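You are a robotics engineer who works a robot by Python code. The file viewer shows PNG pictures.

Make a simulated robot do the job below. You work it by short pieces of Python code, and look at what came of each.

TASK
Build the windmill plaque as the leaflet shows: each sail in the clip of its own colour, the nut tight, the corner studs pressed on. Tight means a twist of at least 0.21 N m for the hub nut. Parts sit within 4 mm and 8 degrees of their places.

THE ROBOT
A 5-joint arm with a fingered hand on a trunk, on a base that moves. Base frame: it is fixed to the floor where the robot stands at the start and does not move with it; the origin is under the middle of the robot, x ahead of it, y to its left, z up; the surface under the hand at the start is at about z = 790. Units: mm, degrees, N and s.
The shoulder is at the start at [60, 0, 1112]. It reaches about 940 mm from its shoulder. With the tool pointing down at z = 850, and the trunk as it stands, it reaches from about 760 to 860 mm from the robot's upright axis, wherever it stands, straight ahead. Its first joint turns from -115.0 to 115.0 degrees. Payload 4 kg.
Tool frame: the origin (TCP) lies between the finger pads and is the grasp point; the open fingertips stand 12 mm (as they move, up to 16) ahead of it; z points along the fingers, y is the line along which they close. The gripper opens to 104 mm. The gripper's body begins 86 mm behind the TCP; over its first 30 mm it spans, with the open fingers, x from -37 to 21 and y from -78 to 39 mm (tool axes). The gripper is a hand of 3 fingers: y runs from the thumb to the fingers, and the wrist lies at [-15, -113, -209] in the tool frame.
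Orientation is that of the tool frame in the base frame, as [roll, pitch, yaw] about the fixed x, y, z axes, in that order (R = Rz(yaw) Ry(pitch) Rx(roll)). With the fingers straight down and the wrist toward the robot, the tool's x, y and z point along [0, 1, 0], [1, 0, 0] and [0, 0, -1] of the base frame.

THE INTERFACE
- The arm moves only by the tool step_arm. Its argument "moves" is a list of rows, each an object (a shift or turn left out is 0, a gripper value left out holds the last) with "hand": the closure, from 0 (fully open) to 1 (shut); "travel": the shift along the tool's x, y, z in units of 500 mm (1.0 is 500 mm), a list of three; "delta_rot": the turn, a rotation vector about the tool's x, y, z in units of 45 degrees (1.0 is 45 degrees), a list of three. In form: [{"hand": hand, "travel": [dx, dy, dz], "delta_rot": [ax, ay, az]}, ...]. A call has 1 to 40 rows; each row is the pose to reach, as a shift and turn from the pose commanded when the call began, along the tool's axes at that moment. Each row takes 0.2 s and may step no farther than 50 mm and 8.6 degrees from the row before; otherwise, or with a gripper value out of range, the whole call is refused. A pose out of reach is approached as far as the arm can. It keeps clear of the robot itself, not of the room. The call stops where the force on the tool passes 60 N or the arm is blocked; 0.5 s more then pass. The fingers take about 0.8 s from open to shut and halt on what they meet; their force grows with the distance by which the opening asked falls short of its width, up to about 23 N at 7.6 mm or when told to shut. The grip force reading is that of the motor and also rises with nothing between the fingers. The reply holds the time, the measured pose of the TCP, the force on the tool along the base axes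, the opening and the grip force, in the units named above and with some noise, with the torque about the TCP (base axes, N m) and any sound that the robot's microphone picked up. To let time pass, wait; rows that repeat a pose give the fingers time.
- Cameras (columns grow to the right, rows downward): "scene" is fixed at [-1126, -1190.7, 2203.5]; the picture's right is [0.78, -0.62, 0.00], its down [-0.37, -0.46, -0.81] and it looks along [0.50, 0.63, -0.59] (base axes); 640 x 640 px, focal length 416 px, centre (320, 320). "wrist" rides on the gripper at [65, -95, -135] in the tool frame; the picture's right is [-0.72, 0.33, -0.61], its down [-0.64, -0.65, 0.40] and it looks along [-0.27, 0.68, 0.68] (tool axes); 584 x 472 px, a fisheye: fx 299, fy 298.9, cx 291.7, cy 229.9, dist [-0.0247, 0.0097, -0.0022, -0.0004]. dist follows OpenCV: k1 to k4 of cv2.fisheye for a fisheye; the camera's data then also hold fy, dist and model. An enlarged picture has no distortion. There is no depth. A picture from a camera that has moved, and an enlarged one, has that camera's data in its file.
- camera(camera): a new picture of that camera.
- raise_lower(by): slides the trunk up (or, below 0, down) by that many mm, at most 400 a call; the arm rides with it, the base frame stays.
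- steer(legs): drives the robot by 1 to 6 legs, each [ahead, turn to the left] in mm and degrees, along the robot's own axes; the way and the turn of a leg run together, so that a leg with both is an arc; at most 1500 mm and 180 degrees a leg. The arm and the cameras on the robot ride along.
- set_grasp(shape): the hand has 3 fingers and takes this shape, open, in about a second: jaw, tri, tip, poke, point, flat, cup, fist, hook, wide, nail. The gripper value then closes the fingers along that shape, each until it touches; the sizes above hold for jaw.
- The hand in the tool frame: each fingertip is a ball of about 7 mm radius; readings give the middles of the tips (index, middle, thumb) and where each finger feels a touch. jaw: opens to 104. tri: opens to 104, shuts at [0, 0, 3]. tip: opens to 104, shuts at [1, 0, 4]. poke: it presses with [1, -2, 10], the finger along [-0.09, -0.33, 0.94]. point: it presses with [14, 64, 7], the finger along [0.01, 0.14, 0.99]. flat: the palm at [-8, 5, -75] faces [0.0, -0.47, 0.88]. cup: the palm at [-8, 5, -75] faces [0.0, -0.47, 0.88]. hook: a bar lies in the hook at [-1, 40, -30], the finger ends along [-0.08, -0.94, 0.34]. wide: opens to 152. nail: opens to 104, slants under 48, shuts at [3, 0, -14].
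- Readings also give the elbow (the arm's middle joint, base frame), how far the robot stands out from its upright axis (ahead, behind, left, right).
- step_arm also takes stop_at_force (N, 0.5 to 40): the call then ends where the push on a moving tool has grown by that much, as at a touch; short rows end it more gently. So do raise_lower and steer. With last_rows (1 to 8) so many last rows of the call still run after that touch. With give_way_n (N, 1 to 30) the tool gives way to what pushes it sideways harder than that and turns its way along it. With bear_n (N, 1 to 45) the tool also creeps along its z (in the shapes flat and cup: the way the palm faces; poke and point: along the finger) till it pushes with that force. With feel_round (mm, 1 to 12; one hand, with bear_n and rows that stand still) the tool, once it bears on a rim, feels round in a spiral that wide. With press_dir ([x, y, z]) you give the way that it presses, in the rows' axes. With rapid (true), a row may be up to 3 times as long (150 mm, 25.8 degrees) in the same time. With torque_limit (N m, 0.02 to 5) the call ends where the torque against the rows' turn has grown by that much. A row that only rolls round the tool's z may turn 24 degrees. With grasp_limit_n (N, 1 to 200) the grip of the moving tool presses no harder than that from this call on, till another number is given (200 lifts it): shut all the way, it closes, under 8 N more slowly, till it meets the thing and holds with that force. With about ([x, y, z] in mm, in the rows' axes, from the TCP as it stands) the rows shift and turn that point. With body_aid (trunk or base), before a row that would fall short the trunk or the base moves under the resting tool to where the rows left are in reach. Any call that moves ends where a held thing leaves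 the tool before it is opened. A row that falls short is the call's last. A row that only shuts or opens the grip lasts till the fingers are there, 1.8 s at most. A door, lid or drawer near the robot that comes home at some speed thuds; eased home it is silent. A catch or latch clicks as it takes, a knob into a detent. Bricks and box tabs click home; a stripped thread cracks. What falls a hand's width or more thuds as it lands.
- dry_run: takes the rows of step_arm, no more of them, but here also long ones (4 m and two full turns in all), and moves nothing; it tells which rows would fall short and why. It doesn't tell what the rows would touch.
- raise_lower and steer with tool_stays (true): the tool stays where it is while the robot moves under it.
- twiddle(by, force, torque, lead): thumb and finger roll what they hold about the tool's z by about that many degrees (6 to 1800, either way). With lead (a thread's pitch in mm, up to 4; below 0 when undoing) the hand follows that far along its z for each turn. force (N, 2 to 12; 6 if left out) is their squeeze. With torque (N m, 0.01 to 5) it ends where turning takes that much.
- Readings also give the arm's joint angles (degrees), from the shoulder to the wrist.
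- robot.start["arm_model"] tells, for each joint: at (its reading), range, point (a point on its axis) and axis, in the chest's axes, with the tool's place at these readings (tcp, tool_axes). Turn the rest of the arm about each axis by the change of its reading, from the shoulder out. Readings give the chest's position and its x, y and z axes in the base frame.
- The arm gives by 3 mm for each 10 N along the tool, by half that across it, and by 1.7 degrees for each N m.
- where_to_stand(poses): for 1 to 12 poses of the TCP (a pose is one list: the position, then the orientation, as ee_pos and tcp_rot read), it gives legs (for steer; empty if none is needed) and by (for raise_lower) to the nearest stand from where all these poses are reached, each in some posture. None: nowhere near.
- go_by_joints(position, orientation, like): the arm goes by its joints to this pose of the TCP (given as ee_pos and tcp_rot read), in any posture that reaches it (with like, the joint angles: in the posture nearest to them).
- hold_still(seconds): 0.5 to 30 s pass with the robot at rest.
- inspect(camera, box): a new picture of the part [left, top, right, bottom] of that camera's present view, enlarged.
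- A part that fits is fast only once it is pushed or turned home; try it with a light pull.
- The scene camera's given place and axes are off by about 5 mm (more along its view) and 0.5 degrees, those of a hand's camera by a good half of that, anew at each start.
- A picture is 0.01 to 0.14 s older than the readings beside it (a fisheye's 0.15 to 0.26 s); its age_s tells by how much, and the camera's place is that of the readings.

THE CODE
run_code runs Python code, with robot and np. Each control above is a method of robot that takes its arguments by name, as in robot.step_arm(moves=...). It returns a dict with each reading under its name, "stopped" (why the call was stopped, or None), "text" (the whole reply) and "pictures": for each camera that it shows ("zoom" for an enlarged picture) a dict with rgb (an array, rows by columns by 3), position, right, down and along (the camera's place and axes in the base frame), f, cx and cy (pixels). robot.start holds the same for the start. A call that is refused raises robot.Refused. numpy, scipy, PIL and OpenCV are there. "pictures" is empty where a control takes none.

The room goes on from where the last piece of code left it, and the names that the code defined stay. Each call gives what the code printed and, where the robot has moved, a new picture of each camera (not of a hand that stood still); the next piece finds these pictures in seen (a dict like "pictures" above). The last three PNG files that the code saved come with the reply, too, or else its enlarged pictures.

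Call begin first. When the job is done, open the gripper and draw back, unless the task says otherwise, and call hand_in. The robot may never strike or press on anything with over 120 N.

Request:
begin()

```text
The code runs in /workdir/runs/start0.
time_s: 0.0
ee_pos: [563.6, 7.0, 1019.9]
tcp_rot: [-180.0, 0.5, 89.7]
contact_force: [-0.8, -0.9, 0.7]
ft_torque: [0.01, 0.0, -0.01]
width: 103.6
gripper_force: 0.1
shape: jaw
fingertips: [[6.0, 58.2, 2.6], [-11.7, 58.6, 3.7], [0.1, -58.7, 2.1]]
joint angles: [0.9, 11.1, 0.0, 120.8, 0.0, 11.1, -0.8]
elbow: [160.6, -2.3, 1435.8]
trunk travel left (down, up): [-625.0, 365.0]
robot x, y, heading: [1.2, 2.0, 0.1]
stands out: [640.0, 286.0, 326.0, 326.0]
chest position: [0.1, 0.2, 1112.0]
chest axes: [[1.0, 0.0, 0.0], [0.0, 1.0, -0.0001], [0.0, 0.0001, 1.0]]
at 0 s; pictures: scene, wrist
```

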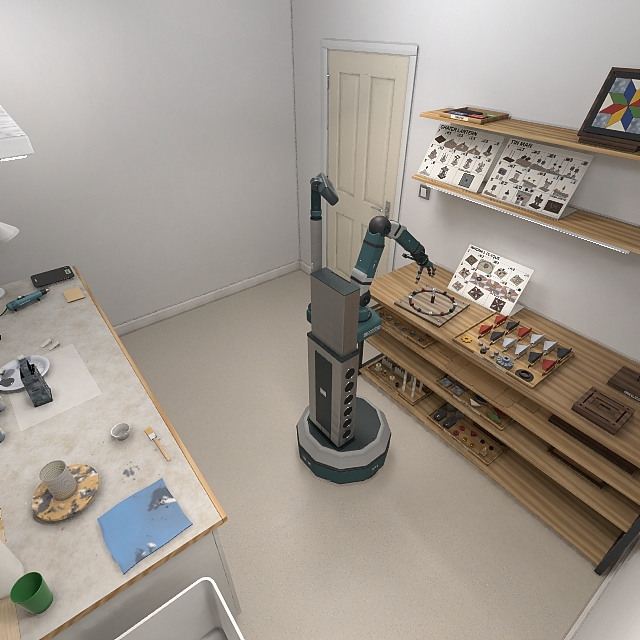

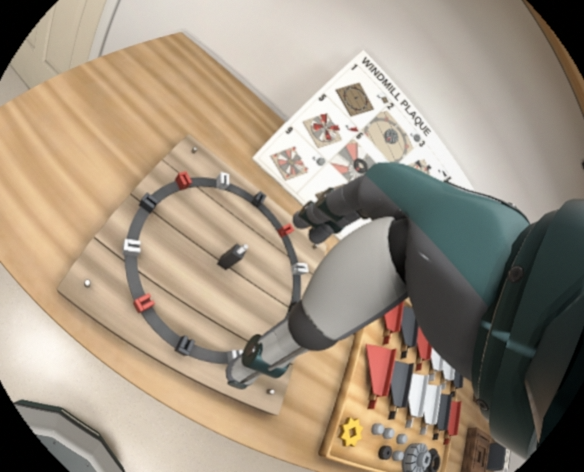

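```python
print(robot.start.keys())
print(robot.start['arm_model'])
for k,v in robot.start['pictures'].items():
    print(k,{a:b for a,b in v.items() if a!='rgb'})
r=robot.inspect(camera='scene',box=[440,235,545,325])
r=robot.inspect(camera='scene',box=[450,300,585,400])
r=robot.inspect(camera='scene',box=[385,260,485,340])
print(r['text'])
```

```text
dict_keys(['stopped', 'text', 'time_s', 'ee_pos', 'tcp_rot', 'contact_force', 'ft_torque', 'width', 'gripper_force', 'shape', 'fingertips', 'joint angles', 'elbow', 'trunk travel left (down, up)', 'robot x, y, heading', 'stands out', 'chest position', 'chest axes', 'pictures', 'arm_model'])
{'at': [0.93, 11.1, 0.0, 120.81, 0.0, 11.1, -0.76], 'range': [[-112.0, 112.0], [-18.0, 155.0], [0.0, 0.0], [2.0, 147.0], [0.0, 0.0], [-115.0, 115.0], [-172.0, 172.0]], 'point': [[60.0, -0.1, -99.9], [60.0, -0.1, 0.1], [79.6, -0.4, 100.0], [161.9, -1.8, 325.9], [271.3, -3.5, 277.9], [450.8, -6.4, 116.9], [492.9, -7.1, 61.0]], 'axis': [[0.0, 0.0001, -1.0], [0.0162, 0.9999, 0.0001], [0.0, 0.0, 0.0], [0.0162, 0.9999, 0.0001], [0.0, 0.0, 0.0], [0.0162, 0.9999, 0.0001], [0.6017, -0.0097, -0.7987]], 'slides': [False, False, False, False, False, False, False], 'tcp': [564.3, 6.4, -92.5], 'tool_axes': [[0.0056, 1.0, -0.0079], [1.0, -0.0056, -0.0001], [-0.0001, -0.0079, -1.0]]}
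scene {'position': array([-1126. , -1190.7,  2203.5]), 'right': array([ 0.7832, -0.6217,  0.    ]), 'down': array([-0.3655, -0.4605, -0.8089]), 'along': array([ 0.5029,  0.6336, -0.5879]), 'f': 415.8, 'cx': 320.0, 'cy': 320.0, 'age_s': 0.113}
wrist {'position': array([ 470.8,   73.1, 1153.6]), 'right': array([ 0.3215, -0.7165,  0.6191]), 'down': array([-0.6562, -0.6399, -0.3999]), 'along': array([ 0.6827, -0.2777, -0.676 ]), 'f': 299.0, 'cx': 291.7, 'cy': 229.9, 'fy': 298.9, 'dist': array([-0.0247,  0.0097, -0.0022, -0.0004]), 'model': 'fisheye', 'age_s': 0.192}
6.40 times; it has an f, cx and cy of its own
at 0 s; pictures: 002_zoom.png, 003_zoom.png, 004_zoom.png
```

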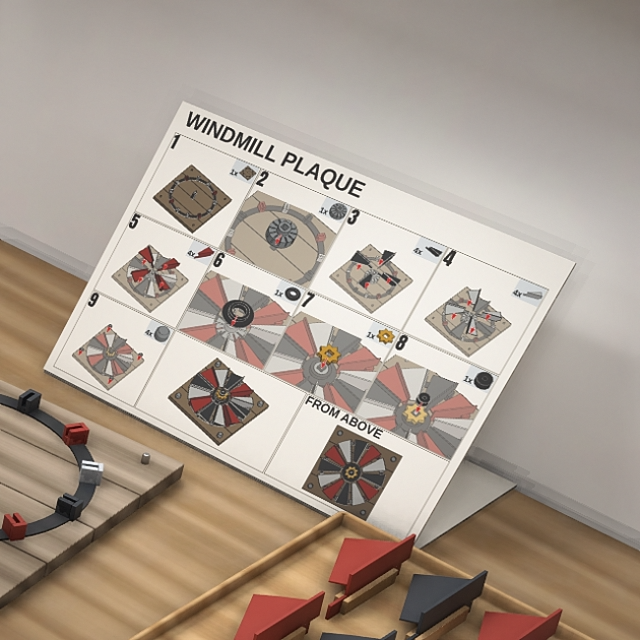

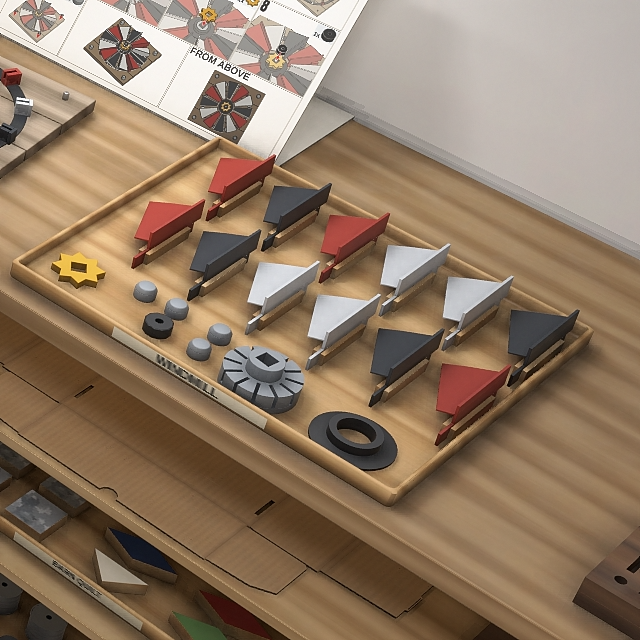

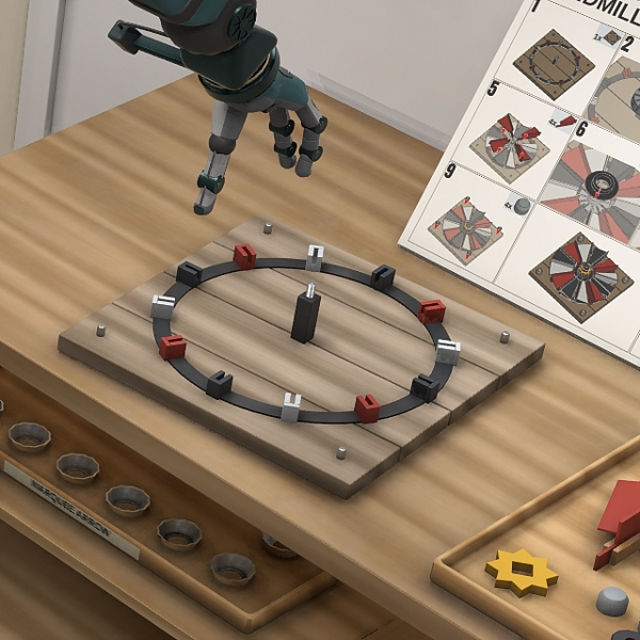

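```python
r=robot.inspect(camera='scene',box=[455,250,505,300])
r=robot.inspect(camera='scene',box=[485,265,535,315])
r=robot.inspect(camera='wrist',box=[250,45,450,215])
```

```text
at 0 s; pictures: 005_zoom.png, 006_zoom.png, 007_zoom.png
```

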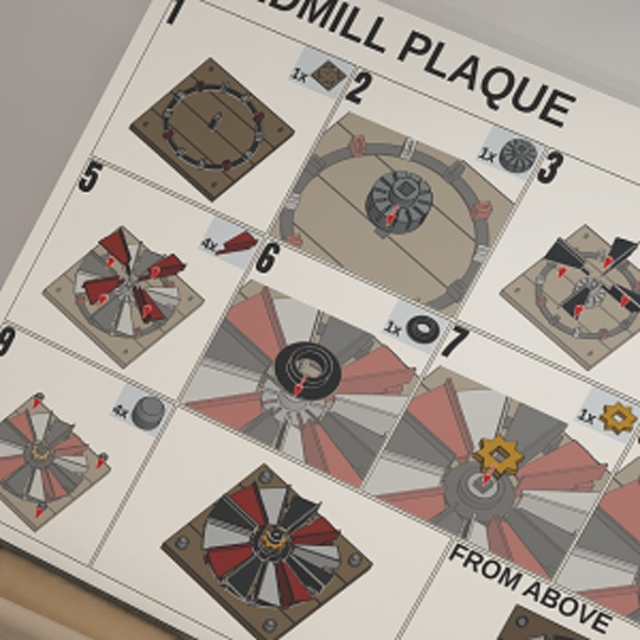

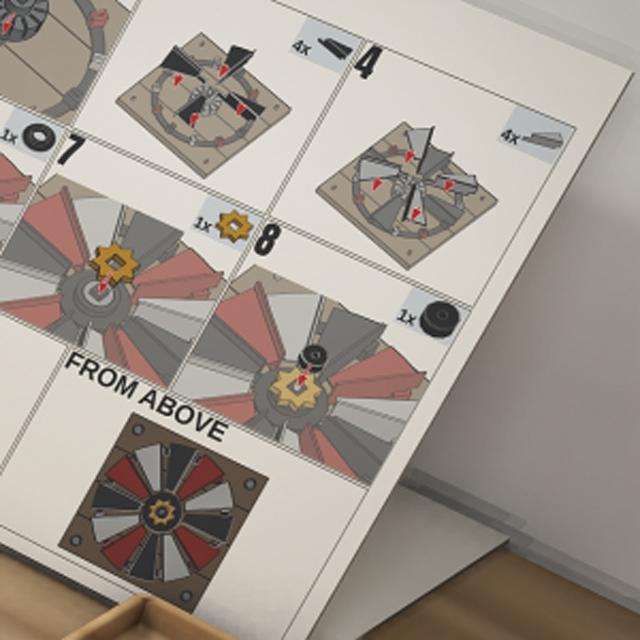

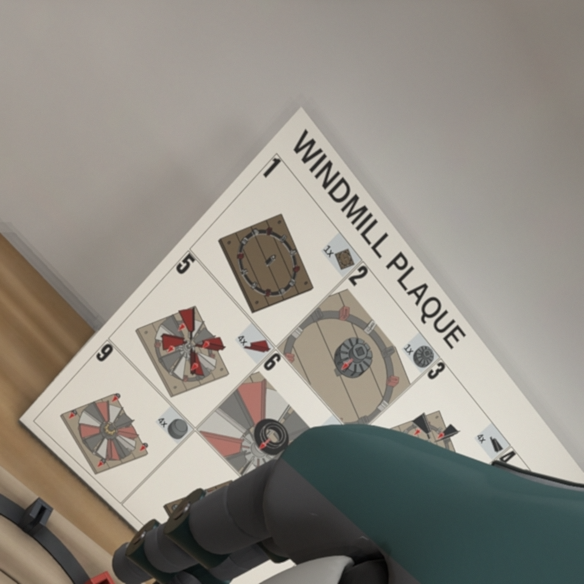

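```python
import time, datetime, cv2, os
from PIL import Image, ImageDraw
from scipy.spatial.transform import Rotation as Rot
from scipy.optimize import least_squares
np.set_printoptions(precision=2,suppress=True,linewidth=160)
AM=robot.start['arm_model']
def rpy2R(r): return Rot.from_euler('xyz',r,degrees=True).as_matrix()
def R2rpy(R): return Rot.from_matrix(R).as_euler('xyz',degrees=True)
def rv(v): return Rot.from_rotvec(np.radians(np.array(v,float))).as_matrix()
def Rz(a): return rv([0,0,a])
def unit(v): v=np.array(v,float); return v/np.linalg.norm(v)
JI=[0,1,3,5,6]
_u,_s,_vt=np.linalg.svd(np.array(AM['tool_axes']).T); R0=_u@_vt
def fk(q5):
    R=np.eye(3); t=np.zeros(3)
    for j,qi in zip(JI,q5):
        a=unit(AM['axis'][j]); p=np.array(AM['point'][j])
        Rj=rv(a*(qi-AM['at'][j])); tj=p-Rj@p
        t=R@tj+t; R=R@Rj
    return R@np.array(AM['tcp'])+t, R@R0
A_T=R0.T@unit(AM['axis'][6])
print('roll axis in tool',A_T, 'pt', R0.T@(np.array(AM['point'][6])-AM['tcp']), R0.T@(np.array(AM['point'][5])-AM['tcp']))
def ray(pic,u,v):
    x=(u-pic['cx'])/pic['f']; y=(v-pic['cy'])/pic.get('fy',pic['f'])
    if pic.get('model')=='fisheye':
        td=np.hypot(x,y); k=pic['dist']; th=td
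        for _ in range(20):
            th=td/(1+k[0]*th**2+k[1]*th**4+k[2]*th**6+k[3]*th**8)
        s=np.sin(th)/max(td,1e-9)
        d=x*s*pic['right']+y*s*pic['down']+np.cos(th)*pic['along']
    else: d=x*pic['right']+y*pic['down']+pic['along']
    return np.array(pic['position'],float),unit(d)
def proj(pic,P):
    P=np.atleast_2d(np.array(P,float))-pic['position']
    x=P@pic['right'];y=P@pic['down'];z=P@pic['along']
    if pic.get('model')=='fisheye':
        r=np.hypot(x,y); th=np.arctan2(r,z);k=pic['dist']
        td=th*(1+k[0]*th**2+k[1]*th**4+k[2]*th**6+k[3]*th**8)
        s=td/np.maximum(r,1e-9)
        return np.c_[pic['cx']+pic['f']*x*s,pic['cy']+pic['fy']*y*s]
    return np.c_[pic['cx']+pic['f']*x/z,pic['cy']+pic.get('fy',pic['f'])*y/z]
def onz(pic,u,v,z):
    o,d=ray(pic,u,v); return o+d*(z-o[2])/d[2]
def tri(obs):
    A=np.zeros((3,3));b=np.zeros(3);rs=[]
    for pic,u,v in obs:
        o,d=ray(pic,u,v);M=np.eye(3)-np.outer(d,d);A+=M;b+=M@o;rs.append((o,M))
    P=np.linalg.solve(A,b)
    return P,np.array([np.linalg.norm(M@(P-o)) for o,M in rs])
W0=robot.start['pictures']['wrist']
Zp=robot.inspect(camera='scene',box=[385,260,485,340])['pictures']['zoom']
Zt=robot.inspect(camera='scene',box=[450,300,585,400])['pictures']['zoom']
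print({a:b for a,b in Zp.items() if a!='rgb'})
for n,a,b in [('peg NL',(101,328),(87,283)),('peg FL',(268,226),(194,149)),('peg NR',(341,451),(271,391)),('post',(311,286),(245,246)),('corner NL',(58,336),(58,289)),('corner NR',(348,484),(278,414))]:
    print(n,*tri([(Zp,*a),(W0,*b)]))
print('star',*tri([(Zt,78,266),(W0,351,432)]))
for n,p in dict(t1=(12,262),t2=(220,140),t3=(592,335),t4=(393,497),hub=(262,372),ring=(354,437),nut=(158,322)).items(): print(n,onz(Zt,*p,800))
```

```text
roll axis in tool [-0.   0.6  0.8] pt [ -15.11  -71.34 -153.38] [ -15.09 -113.44 -209.28]
{'position': array([-1126. , -1190.7,  2203.5]), 'right': array([ 0.78, -0.62,  0.  ]), 'down': array([-0.37, -0.46, -0.81]), 'along': array([ 0.5 ,  0.63, -0.59]), 'f': 2661.0, 'cx': -416.0, 'cy': 448.0, 'age_s': 0.113}
peg NL [532.85 121.31 843.94] [4.73 4.73]
peg FL [765.35 131.88 858.77] [4.59 4.59]
peg NR [ 558.63 -129.54  834.14] [1.6 1.6]
post [669.76   6.19 892.02] [2.48 2.48]
corner NL [507.31 146.16 831.23] [7.4 7.4]
corner NR [ 536.05 -157.68  825.51] [0.93 0.93]
star [ 559.79 -316.14  818.17] [4.57 4.57]
t1 [ 535.63 -253.25  800.  ]
t2 [ 939.1  -262.23  800.  ]
t3 [ 925.99 -726.53  800.  ]
t4 [ 523.21 -720.81  800.  ]
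hub [ 589.23 -536.44  800.  ]
ring [ 572.86 -650.94  800.  ]
nut [ 574.1  -419.21  800.  ]
at 0 s; pictures: 008_zoom.png, 009_zoom.png
```

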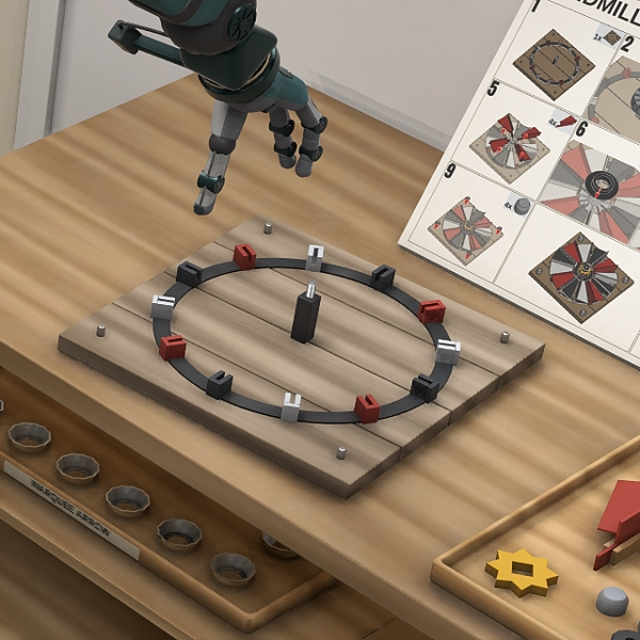

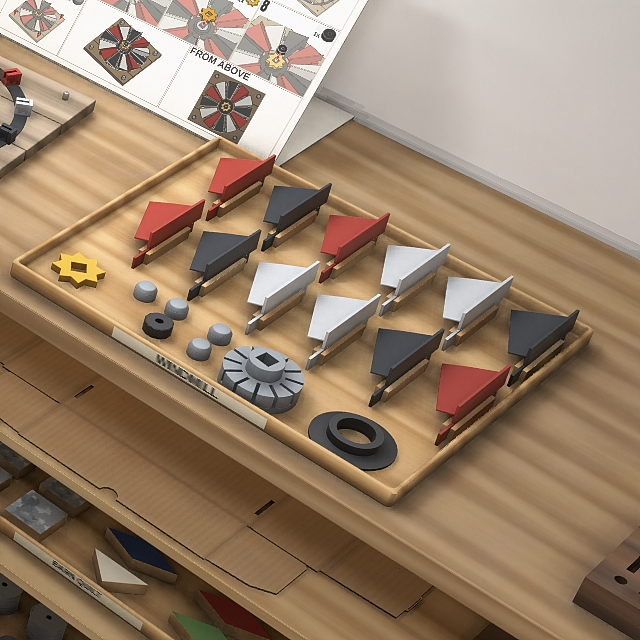

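```python
S={}
def upd(r):
    S['r']=r; S['p']=np.array(r['ee_pos'],float); S['R']=rpy2R(r['tcp_rot'])
    S['cp']=np.array(r['chest position'],float); S['cR']=np.array(r['chest axes'],float).T
    S['q']=np.array(r['joint angles'],float)[JI]; S['base']=np.array(r['robot x, y, heading'],float)
    S['F']=np.array(r['contact_force'],float); S['T']=np.array(r['ft_torque'],float); S['w']=r['width']
    return r
upd(robot.start)
A_T=unit(A_T); HY_T=unit(np.cross(A_T,[1,0,0])); HX_T=np.cross(HY_T,A_T)
H_T=np.c_[HX_T,HY_T,A_T]
RB=np.array([[0,1,0],[1,0,0],[0,0,-1.]]).T@H_T.T
B0=np.degrees(np.arccos(A_T[2]))
WR_T=R0.T@(np.array(AM['point'][5])-AM['tcp'])
def shoulder(): return S['cp']+S['cR']@np.array([60,0,0.])
def Rabr(az,beta,roll): return Rz(az)@rv([0,-beta,0])@Rz(roll)@RB
def Rfor(p,beta,roll=None,yaw=None,sh=None):
    sh=shoulder() if sh is None else sh
    az=np.degrees(np.arctan2(p[1]-sh[1],p[0]-sh[0]))
    for _ in range(12):
        R=Rabr(az,beta,roll if yaw is None else yaw-az); w=np.array(p)+R@WR_T
        az=np.degrees(np.arctan2(w[1]-sh[1],w[0]-sh[0]))
    return Rabr(az,beta,roll if yaw is None else yaw-az)
def wrap(a): return (a+180)%360-180
def abr(p=None,R=None,sh=None):
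    p=S['p'] if p is None else p; R=S['R'] if R is None else R; sh=shoulder() if sh is None else sh
    w=p+R@WR_T; az=np.degrees(np.arctan2(w[1]-sh[1],w[0]-sh[0]))
    a=Rz(-az)@R@A_T; beta=np.degrees(np.arctan2(a[0],-a[2]))
    M=rv([0,beta,0])@Rz(-az)@R@RB.T
    return az,beta,np.degrees(np.arctan2(M[1,0],M[0,0])),np.degrees(np.arcsin(a[1]))
def st(tag=''):
    r=S['r']; print(tag,'t',r['time_s'],'p',S['p'],'abr',np.array(abr()),'F',S['F'],'T',S['T'],'w',S['w'],'gf',r['gripper_force'],'q',S['q'],'base',S['base'],'cz',S['cp'][2],'STOP:' if r['stopped'] else '',r['stopped'] or '')
def mkrows(poses,hands=None,pc=None,Rc=None):
    pc=S['p'] if pc is None else pc; Rc=S['R'] if Rc is None else Rc
    rows=[]
    for i,(p,R) in enumerate(poses):
        d={'travel':[float(x) for x in Rc.T@(p-pc)/500],'delta_rot':[float(x) for x in Rot.from_matrix(Rc.T@R).as_rotvec(degrees=True)/45]}
        if hands is not None and hands[i] is not None: d['hand']=float(hands[i])
        rows.append(d)
    return rows
def path(p,beta=None,roll=None,yaw=None,step=30,astep=7):
    p=np.array(p,float); az0,b0,r0,_=abr()
    beta=b0 if beta is None else beta
    if yaw is not None: roll=abr(p,Rfor(p,beta,yaw=yaw))[2]
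    if roll is None: roll=r0
    R1=Rfor(p,beta,roll); az1=abr(p,R1)[0]
    n=int(max(1,np.ceil(np.linalg.norm(p-S['p'])/step),np.ceil((abs(beta-b0)+abs(roll-r0+wrap(az1-az0)))/astep)))
    out=[]
    for i in range(1,n+1):
        s=i/n; pi=S['p']+s*(p-S['p']); out.append((pi,Rfor(pi,b0+s*(beta-b0),r0+s*(roll-r0))))
    return out
def go(p,beta=None,roll=None,yaw=None,step=30,astep=7,hand=None,quiet=False,**kw):
    for _ in range(6):
        P=path(p,beta,roll,yaw,step,astep); last=len(P)<=22
        P=P[:22]
        r=upd(robot.step_arm(moves=mkrows(P,[hand]*len(P)),**kw))
        if r['stopped'] or last: break
    if not quiet or r['stopped']: st('go')
    return r
def snap(cam='wrist'):
    return robot.camera(camera=cam)['pictures'][cam]
def zoom(box,cam='wrist'):
    return robot.inspect(camera=cam,box=[int(round(b)) for b in box])['pictures']['zoom']
st()
print(fk(S['q'])[0]+S['cp'])
P=path([600,0,1040],0,0)
print(robot.dry_run(moves=mkrows(P))['text'])
r=go([600,0,1040],0,0)
print(r['text'])
```

```text
t 0.0 p [ 563.6    7.  1019.9] abr [-0.86 37.    0.75 -0.06] F [-0.8 -0.9  0.7] T [ 0.01  0.   -0.01] w 103.6 gf 0.1 q [  0.9  11.1 120.8  11.1  -0.8] base [1.2 2.  0.1] cz 1112.0  
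[ 564.46    6.84 1019.56]
every row is in reach
fingertips at the last pose, as now bent (base frame): [[645.0, 4.0, 1002.0], [645.0, -13.0, 1001.0], [552.0, 1.0, 1073.0]]
go t 1.7 p [ 598.3   -1.  1039.6] abr [-1.72  0.1   0.02 -0.  ] F [0.  0.1 0. ] T [-0.01 -0.02  0.01] w 103.7 gf 0.1 q [ 1.7 36.1 74.4 69.5  0. ] base [1.2 2.  0.1] cz 1112.0  
time_s: 1.7
ee_pos: [598.3, -1.0, 1039.6]
tcp_rot: [-143.1, 0.0, 88.3]
contact_force: [0.0, 0.1, 0.0]
ft_torque: [-0.01, -0.02, 0.01]
width: 103.7
gripper_force: 0.1
shape: jaw
fingertips: [[6.0, 58.2, 2.6], [-11.7, 58.6, 3.7], [0.1, -58.7, 2.1]]
joint angles: [1.7, 36.1, 0.0, 74.4, 0.0, 69.5, 0.0]
elbow: [288.5, -7.3, 1363.8]
joints allow a turn about the tool's z of: [0.0, 0.0]
trunk travel left (down, up): [-625.0, 365.0]
robot x, y, heading: [1.2, 2.0, 0.1]
stands out: [686.0, 286.0, 326.0, 326.0]
chest position: [-0.1, 0.1, 1112.0]
chest axes: [[1.0, 0.0, 0.0002], [0.0, 1.0, 0.0], [-0.0002, 0.0, 1.0]]
at 2 s; pictures: scene, wrist
```

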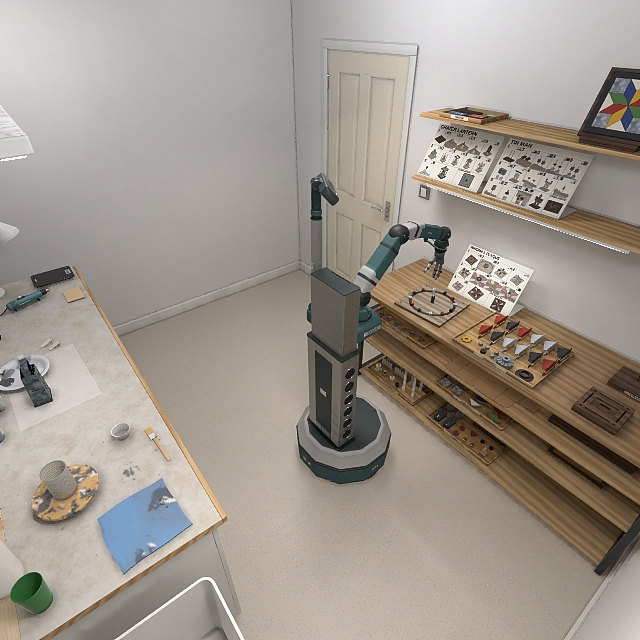

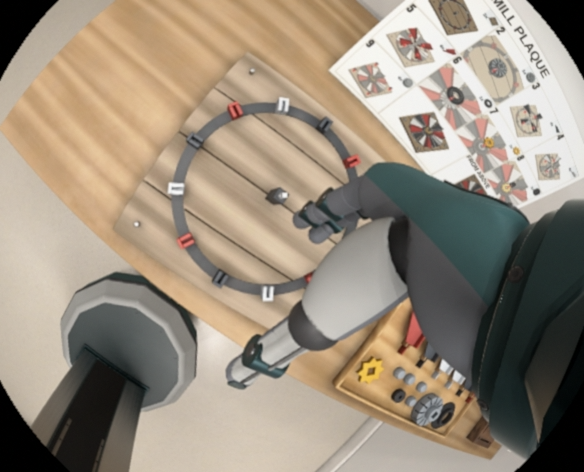

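```python
VIEWS={}
def keep(name,box=None):
    pic=snap() if box is None else zoom(box)
    pic=dict(pic); pic['tp']=S['p'].copy(); pic['tR']=S['R'].copy(); VIEWS[name]=pic; return pic
robot.hold_still(seconds=0.5)
keep('p0'); keep('p0z',[105,40,385,320])
go([560,-420,1030],15,0)
upd(robot.hold_still(seconds=0.5))
keep('t0')
keep('t0z',[140,40,400,300])
```

```text
go t 5.8 p [ 564.4 -420.3 1031.9] abr [-41.16  15.    -0.35   0.01] F [ 0.6  0.3 -0.6] T [0. 0. 0.] w 103.7 gf 0.1 q [41.1 47.6 55.6 61.8  0.4] base [1.2 2.  0.1] cz 1112.0
at 6 s; pictures: scene, wrist, 015_zoom.png, 019_zoom.png
```

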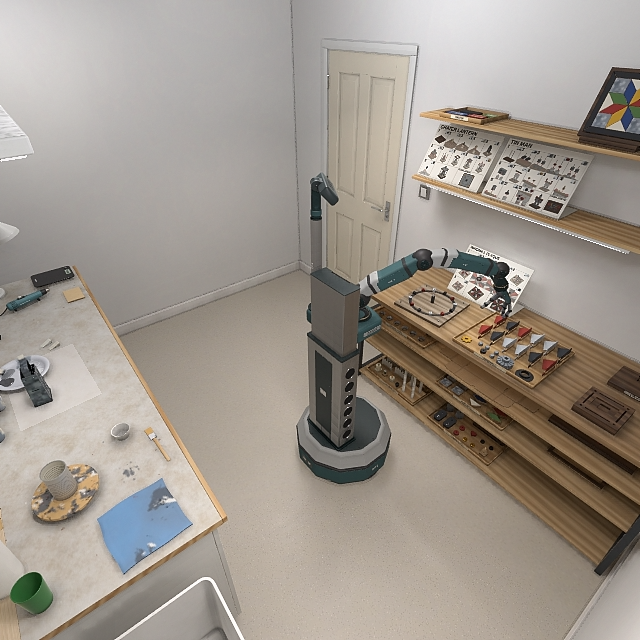

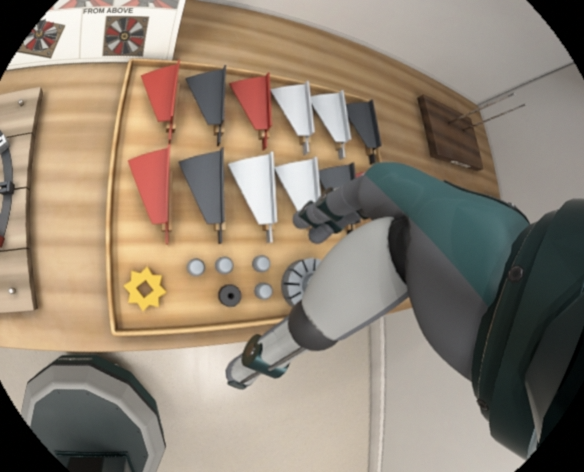

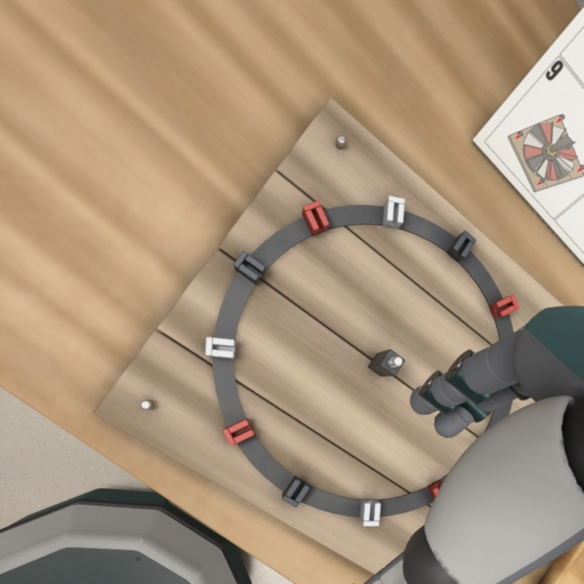

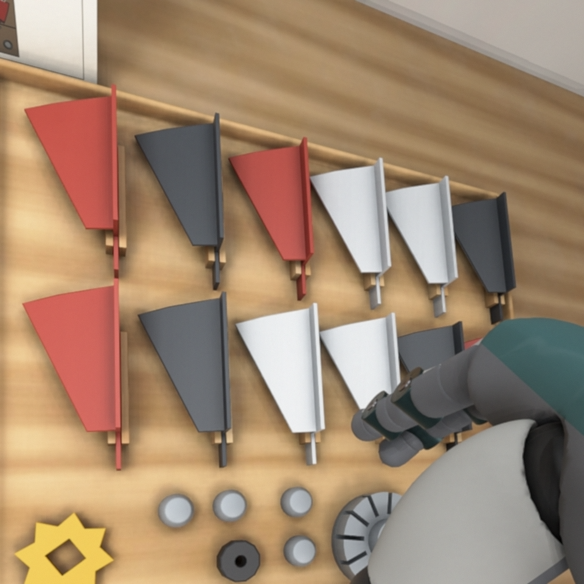

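```python
def zoomat(P,half,name=None):
    pic=snap(); c=proj(pic,P)[0]
    c=np.clip(c,[half,half],[584-half,472-half])
    box=[c[0]-half,c[1]-half,c[0]+half,c[1]+half]
    return keep(name or 'last',box)
z=keep('t0z2',[110,130,300,320])
go([590,-400,960],15,0)
upd(robot.hold_still(seconds=0.5))
keep('t1')
z=zoomat([680,-330,810],90,'t1z')
go([560,-290,960],15,-40)
upd(robot.hold_still(seconds=0.5))
keep('t2')
z=zoomat([680,-330,810],90,'t2z')
```

```text
go t 7.4 p [ 588.1 -400.   957.9] abr [-38.45  14.8   -0.14  -0.04] F [ 0.   0.  -0.2] T [-0.03  0.01 -0.02] w 103.7 gf 0.1 q [38.4 52.6 58.7 53.8  0.1] base [1.2 2.  0.1] cz 1112.0  
go t 9.6 p [ 557.6 -289.7  960.1] abr [-33.61  15.17 -39.68  -0.02] F [ 0.1 -0.1  0.8] T [-0.03  0.03  0.01] w 103.7 gf 0.0 q [33.6 34.4 91.8 38.6 39.7] base [1.2 2.  0.1] cz 1112.0
at 10 s; pictures: scene, wrist, 021_zoom.png, 026_zoom.png, 031_zoom.png
```

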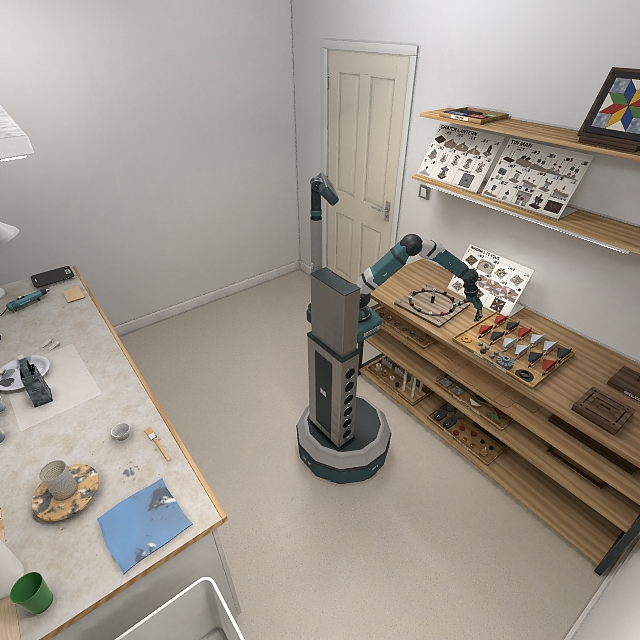

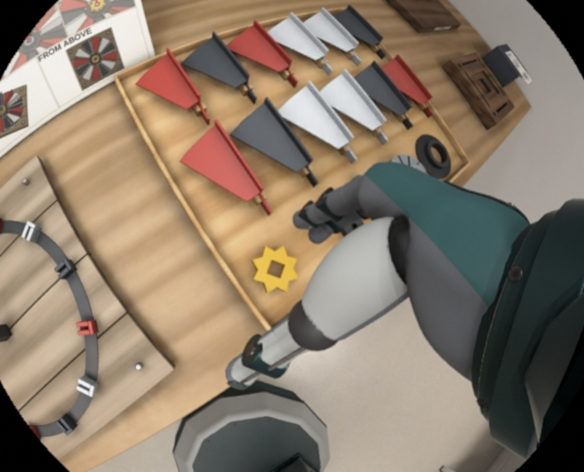

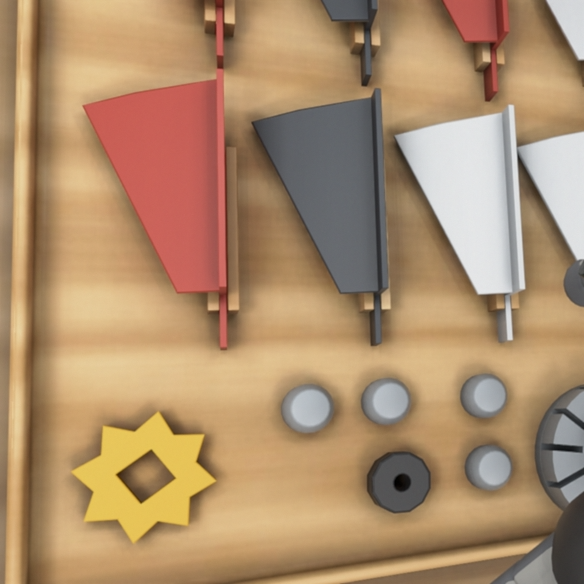

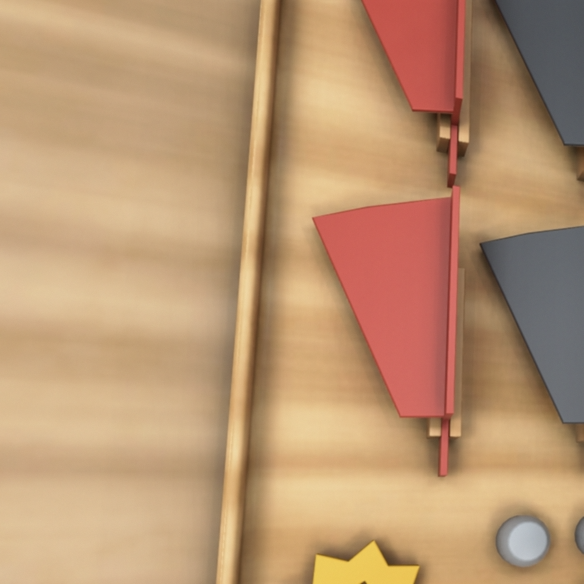

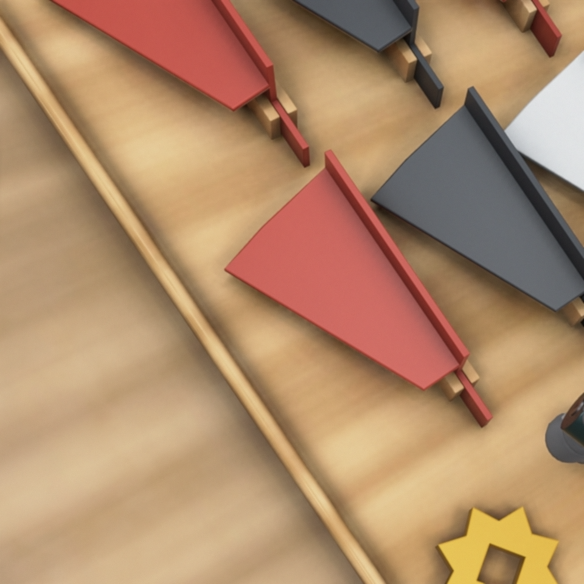

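```python
L=[]
for i in range(10):
    r=robot.hold_still(seconds=0.5); L.append(np.r_[r['ee_pos'],r['tcp_rot'],r['contact_force'],r['ft_torque'],r['robot x, y, heading'],r['chest position'],r['joint angles']])
L=np.array(L); print(L.mean(0)); print(L.std(0))
upd(r)
c=proj(robot.start['pictures']['scene'],[680,-330,810])[0]
Zs=robot.inspect(camera='scene',box=[525,350,570,395])['pictures']['zoom']
go([600,-400,960],15,120)
upd(robot.hold_still(seconds=0.5))
keep('t3')
z=zoomat([680,-330,810],90,'t3z')
```

```text
[ 557.6  -289.69  960.1  -154.8    -9.6    17.7    -0.09    0.12   -0.26    0.     -0.      0.      1.2     2.      0.1     0.1     0.1  1112.     33.6
   34.5     0.     91.7     0.     38.7    39.7 ]
[0.   0.03 0.   0.   0.   0.   0.38 0.56 0.53 0.02 0.01 0.02 0.   0.   0.   0.   0.   0.   0.   0.   0.   0.   0.   0.   0.  ]
go t 20.6 p [ 600.1 -398.9  960.2] abr [-33.17  15.21 119.99  -0.07] F [-0.6  0.7 -0.5] T [ 0.04 -0.04  0.01] w 103.7 gf 0.0 q [  33.2   46.7   71.    47.  -120.1] base [1.2 2.  0.1] cz 1112.0
at 21 s; pictures: scene, wrist, 043_zoom.png, 049_zoom.png
```

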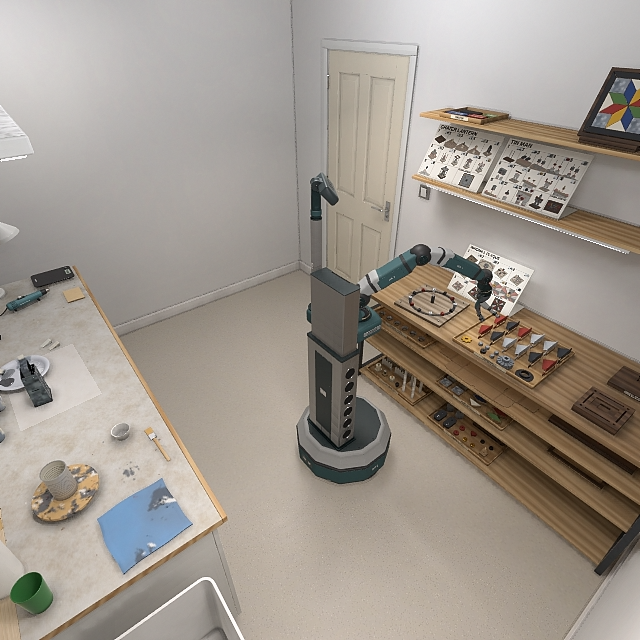

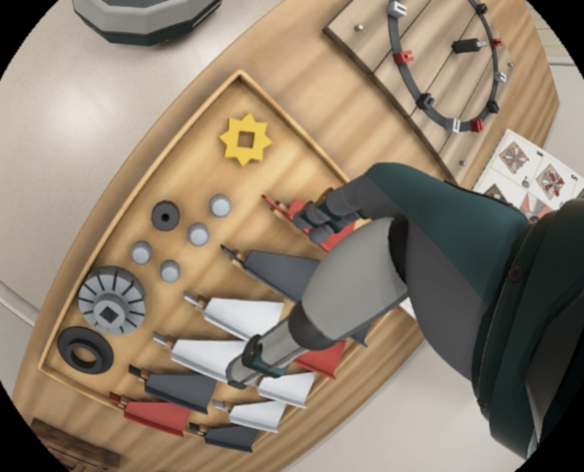

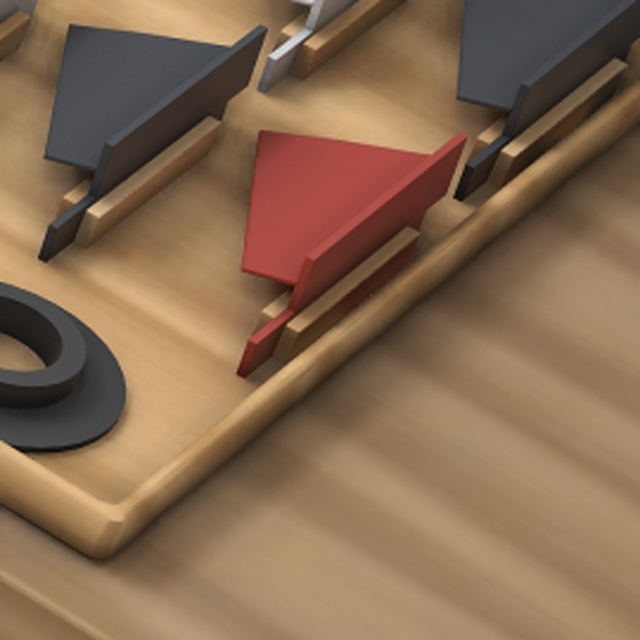

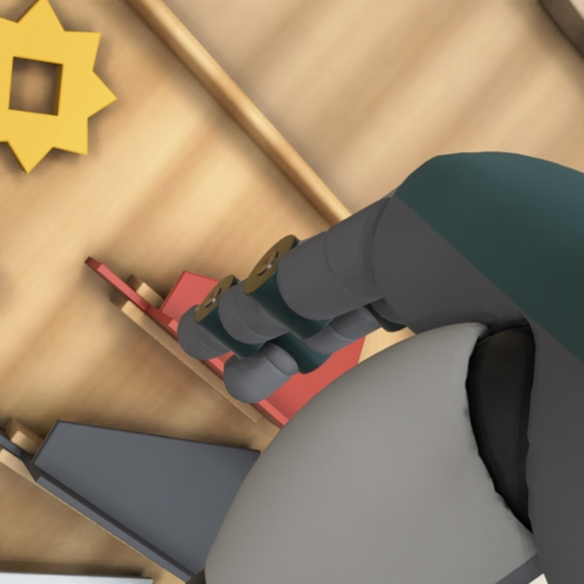

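```python
V=VIEWS
for n,obs in dict(
 bladecorner=[('t0z2',83,104),('t1z',313,217),('t2z',224,268)],
 bladein=[('t0z2',177,292),('t1z',400,416),('t2z',424,388)],
 ribtoptip=[('t0z2',220,70),('t1z',456,186),('t2z',328,151)],
 ribtoproot=[('t0z2',223,289),('t1z',450,413),('t2z',466,354)],
 tabtop=[('t0z2',224,348),('t1z',442,476),('t2z',490,418)],
 bladejoin_out=[('t0z2',216,80),('t1z',451,198),('t2z',326,168)],
 bladejoin_in=[('t0z2',219,292),('t1z',446,416),('t2z',459,367)],
 startip=[('t0z2',160,410),('t1z',374,540),('t2z',524,507)],
 rail=[('t0z2',209,309),('t1z',429,436),('t2z',447,392)],
 ).items():
    print(n,*tri([(V[a],u,v) for a,u,v in obs]))
print('leaf BL',*tri([(V['p0'],330,69),(W0,253,158)]))
print('leaf TL',*tri([(W0,363,49),(robot.start['pictures']['scene'],470,251.5)]))
print('peg',*tri([(V['p0'],252,71),(W0,194,149)]),*tri([(V['p0'],136,225),(W0,87,283)]))
print('post',*tri([(V['p0'],285,195),(W0,245,246)]))
```

```text
bladecorner [ 730.23 -308.96  792.6 ] [1.   0.89 0.2 ]
bladein [ 638.98 -346.17  809.  ] [1.18 0.93 0.25]
ribtoptip [ 739.99 -365.77  826.41] [1.47 1.27 0.3 ]
ribtoproot [ 638.54 -364.62  825.18] [2.04 1.2  0.86]
tabtop [ 613.25 -365.15  801.79] [1.28 0.74 0.59]
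bladejoin_out [ 739.32 -364.8   815.4 ] [1.23 1.12 0.33]
bladejoin_in [ 638.8  -364.19  810.51] [1.63 1.72 0.15]
startip [ 583.   -337.5   855.15] [2.12 6.64 7.79]
rail [ 633.58 -359.88  789.93] [1.4  0.61 1.78]
leaf BL [903.69  61.04 797.79] [1.02 1.02]
leaf TL [1043.25   58.12 1046.35] [9.83 9.83]
peg [794.58 140.04 822.82] [0.36 0.36] [539.06 119.32 828.63] [0.54 0.54]
post [679.35   2.39 875.43] [0.93 0.93]
at 21 s; pictures: none, as the robot has not moved
```

```python
def visible_mask(pic):
    return None
CAL=[]
LC=np.array([950,-110,890.])
poses=[([680,-150,1020],30,0),([700,-50,1000],45,-40),([700,-50,1020],20,-90),([680,-100,1050],50,-130),([700,-100,1000],10,-30),([720,-150,1000],55,30),([700,-200,1020],35,80),([680,-150,1040],15,130),([720,-50,1040],55,110),([740,-100,1060],60,0)]
for i,(p,b,ro) in enumerate(poses):
    P=path(p,b,ro)
    go(p,b,ro)
    upd(robot.hold_still(seconds=0.5))
    keep('c%d'%i)
    zoomat(LC,100,'c%dz'%i)
im=np.vstack([np.hstack([cv2.resize(V['c%dz'%(j*5+i)]['rgb'],(300,300)) for i in range(5)]) for j in range(2)])
Image.fromarray(im).save('m.png')
```

```text
go t 24.8 p [ 678.3 -150.9 1020.7] abr [-15.08  29.8   -0.11  -0.06] F [-0.2 -0.5  0.2] T [ 0.01  0.01 -0.02] w 103.7 gf 0.0 q [15.1 33.6 84.3 32.3  0. ] base [1.2 2.  0.1] cz 1112.0  
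go t 27.1 p [698.5 -50.4 998.5] abr [ -7.57  45.37 -39.86  -0.06] F [-0.2  0.4  0.6] T [-0.01 -0.03  0.03] w 103.7 gf 0.0 q [  7.5  29.4 103.4   1.8  40. ] base [1.2 2.  0.1] cz 1112.0  
go t 30.2 p [ 703.3  -48.7 1019.1] abr [ -7.47  19.9  -90.31  -0.01] F [ 0.7  0.1 -0.2] T [0.01 0.02 0.02] w 103.7 gf 0.0 q [ 7.5 33.6 84.9 41.5 90.3] base [1.2 2.  0.1] cz 1112.0  
go t 33.3 p [ 679.  -101.  1051.7] abr [ -10.91   49.69 -129.85    0.07] F [-0.6 -0.9 -0.5] T [0.03 0.   0.  ] w 103.7 gf 0.2 q [ 10.8  21.2 116.3  -7.2 130. ] base [1.2 2.  0.1] cz 1112.0  
go t 38.3 p [ 698.4 -100.2  999.7] abr [-11.65  10.47 -29.86   0.01] F [-0.5  0.5  0. ] T [-0.02  0.02 -0.04] w 103.7 gf 0.1 q [11.6 48.  60.3 61.3 29.9] base [1.2 2.  0.1] cz 1112.0  
go t 42.2 p [ 720.2 -149.4  999.5] abr [-12.4   54.8   30.18   0.1 ] F [ 0.1 -1.  -0.8] T [ 0.    0.01 -0.01] w 103.7 gf 0.0 q [ 12.4  33.3  98.5  -6.6 -30.1] base [1.2 2.  0.1] cz 1112.0  
go t 45.0 p [ 701.8 -200.5 1020.5] abr [-14.66  35.02  80.09   0.12] F [0.1 0.1 0. ] T [-0.03 -0.01 -0.04] w 103.7 gf 0.0 q [ 14.6  35.3  84.2  25.6 -80.1] base [1.2 2.  0.1] cz 1112.0  
go t 48.2 p [ 679.  -148.2 1039.9] abr [-10.17  15.13 130.17  -0.01] F [-0.8  0.9  0.5] T [ 0.    0.   -0.01] w 103.7 gf 0.0 q [  10.2   34.6   78.9   51.4 -130.2] base [1.2 2.  0.1] cz 1112.0  
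go t 50.7 p [ 719.7  -51.7 1039.4] abr [ -1.17  54.81 109.93  -0.01] F [ 0.1  0.6 -0.6] T [-0.02 -0.02  0.03] w 103.7 gf 0.0 q [   1.1   27.2  106.9   -8.9 -109.9] base [1.2 2.  0.1] cz 1112.0  
go t 55.1 p [ 741.4 -100.4 1059.1] abr [-9.6  60.4  -0.32 -0.16] F [0.8 0.3 0.8] T [0.02 0.02 0.01] w 103.7 gf 0.0 q [ 9.7 28.8 98.4 -7.6  0.2] base [1.2 2.  0.1] cz 1112.0
at 56 s; pictures: scene, wrist, m.png
```

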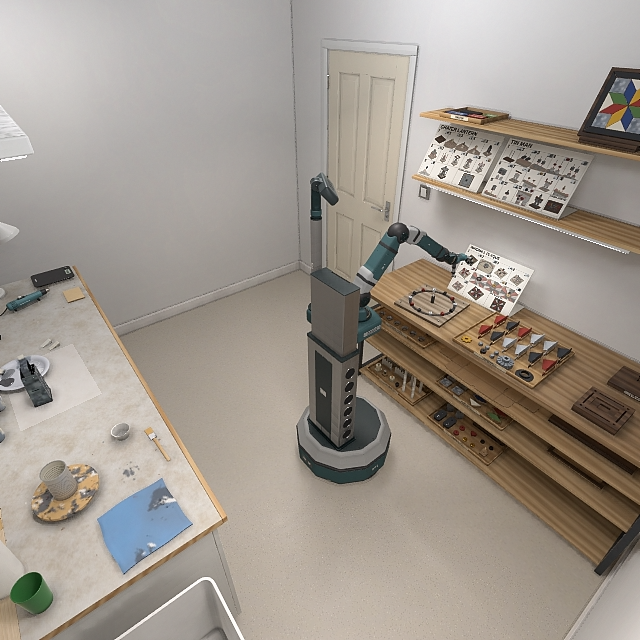

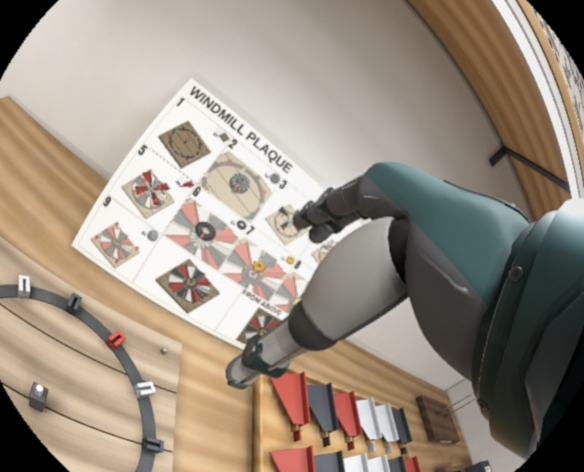

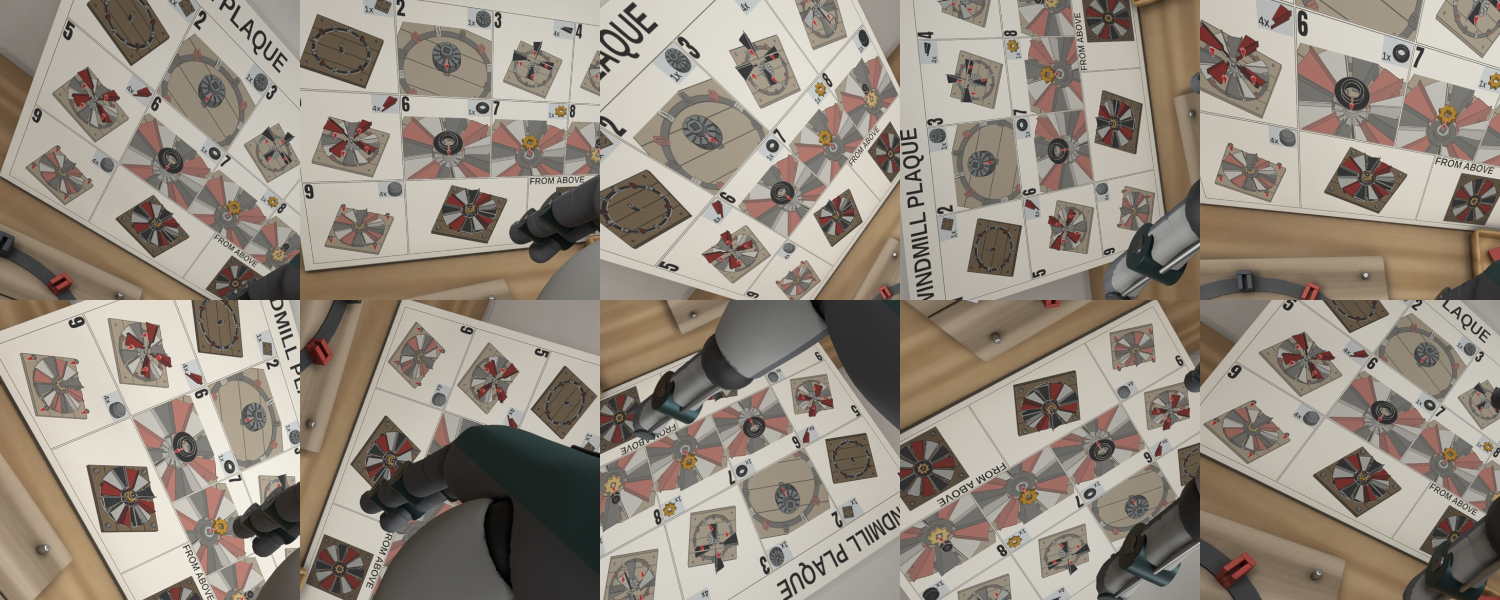

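```python
print({a:b for a,b in V['c0z'].items() if a!='rgb'})
CP_T=np.array([65,-95,-135.])
sift=cv2.SIFT_create(3000)
names=['c%dz'%i for i in range(10)]
FE={n:sift.detectAndCompute(cv2.cvtColor(V[n]['rgb'],cv2.COLOR_RGB2GRAY),None) for n in names}
bf=cv2.BFMatcher(); PAIRS=[]
for i,a in enumerate(names):
    for b in names[i+1:]:
        m=[x for x,y in bf.knnMatch(FE[a][1],FE[b][1],k=2) if x.distance<0.7*y.distance]
        if len(m)<15: continue
        A=np.array([FE[a][0][x.queryIdx].pt for x in m]);B=np.array([FE[b][0][x.trainIdx].pt for x in m])
        H,inl=cv2.findHomography(A,B,cv2.RANSAC,1.0); inl=inl.ravel()>0
        if inl.sum()>15: PAIRS.append((a,b,A[inl]-0.25,B[inl]-0.25))
print(len(PAIRS),[len(p[2]) for p in PAIRS])
def corr(pic,x,extra=None):
    q=dict(pic); tR=pic['tR']
    dR=tR@rv(x[3:6])@tR.T; dp=tR@x[:3]
    if extra is not None: dR=rv(extra[3:6])@dR; dp=dp+extra[:3]
    q['position']=pic['position']+dp
    for k in('right','down','along'): q[k]=dR@pic[k]
    return q
def rays(pic,UV):
    UV=np.atleast_2d(UV)
    return ((UV[:,0]-pic['cx'])/pic['f'])[:,None]*pic['right']+((UV[:,1]-pic['cy'])/pic.get('fy',pic['f']))[:,None]*pic['down']+pic['along']
def res(x,ex=False,off=0.5):
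    n=unit([-1,x[6],x[7]]); P0=np.array([x[8],-110,890]); out=[]
    Q={nm:corr(V[nm],x,x[9+6*i:15+6*i] if ex else None) for i,nm in enumerate(names)}
    for a,b,A,B in PAIRS:
        pts=[]
        for nm,U in((a,A),(b,B)):
            d=rays(Q[nm],U+off); o=Q[nm]['position']; pts.append(o+d*(((P0-o)@n)/(d@n))[:,None])
        out.append((pts[0]-pts[1]).ravel())
    if ex: e=x[9:].reshape(-1,6); out.append((e/np.array([.5,.5,.5,.1,.1,.1])).ravel()*0.5)
    return np.concatenate(out)
x0=np.r_[np.zeros(6),0,0.5,950]
for off in (0,0.5):
    s=least_squares(res,x0,loss='soft_l1',f_scale=0.5,args=(False,off)); print(off,s.x,np.sqrt(np.mean(res(s.x,False,off)**2)))
s2=least_squares(res,np.r_[s.x,np.zeros(60)],loss='soft_l1',f_scale=0.5,args=(True,))
print(s2.x[:9],np.sqrt(np.mean(res(s2.x,True)**2))); print(s2.x[9:].reshape(-1,6))
z1=zoom([165,150,285,270]); z2=zoom([150,235,300,385])
```

```text
{'position': array([ 621.5,  -67.4, 1165. ]), 'right': array([ 0.2 , -0.8 ,  0.57]), 'down': array([-0.84, -0.44, -0.32]), 'along': array([ 0.51, -0.41, -0.76]), 'f': 603.8, 'cx': 412.1, 'cy': 626.4, 'age_s': 0.202, 'tp': array([ 678.4, -150.7, 1020.4]), 'tR': array([[ 0.26,  0.96, -0.12],
       [ 0.97, -0.26,  0.03],
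       [-0.  , -0.13, -0.99]])}
45 [709, 373, 639, 371, 502, 293, 293, 425, 559, 415, 712, 415, 594, 304, 417, 445, 581, 451, 383, 182, 156, 512, 200, 238, 328, 456, 297, 654, 501, 515, 305, 197, 219, 232, 283, 304, 240, 491, 635, 135, 265, 230, 286, 291, 457]
0 [ -2.46  -2.23  -4.46   0.16   0.8   -0.11   0.01   0.58 964.53] 0.8229594343757871
0.5 [ -2.14  -2.16  -4.38   0.16   0.82  -0.12   0.01   0.59 964.53] 0.8156222228099457
[-43.03  63.03  55.49  -0.11   0.43  -0.13   0.01   0.58 718.4 ] 0.4837852544644018
[[ -0.05  23.35  -9.26   0.05   0.07  -0.09]
 [  0.41 -32.09   8.2   -0.02  -0.05  -0.04]
 [  0.32 -25.58  -0.31  -0.04   0.01  -0.03]
 [ 36.31  -0.52  -3.07   0.04  -0.03   0.04]
 [-19.32   0.55   8.72  -0.    -0.04   0.  ]
 [-14.94   9.12   7.9   -0.08  -0.01   0.08]
 [ -4.45  32.41   0.46  -0.03  -0.     0.03]
 [ 20.03   2.28 -10.66   0.03   0.01   0.  ]
 [  1.23 -64.12   0.78  -0.01  -0.01  -0.02]
 [-24.78 -11.9  -34.59   0.02   0.05   0.01]]
at 56 s; pictures: 102_zoom.png, 103_zoom.png
```

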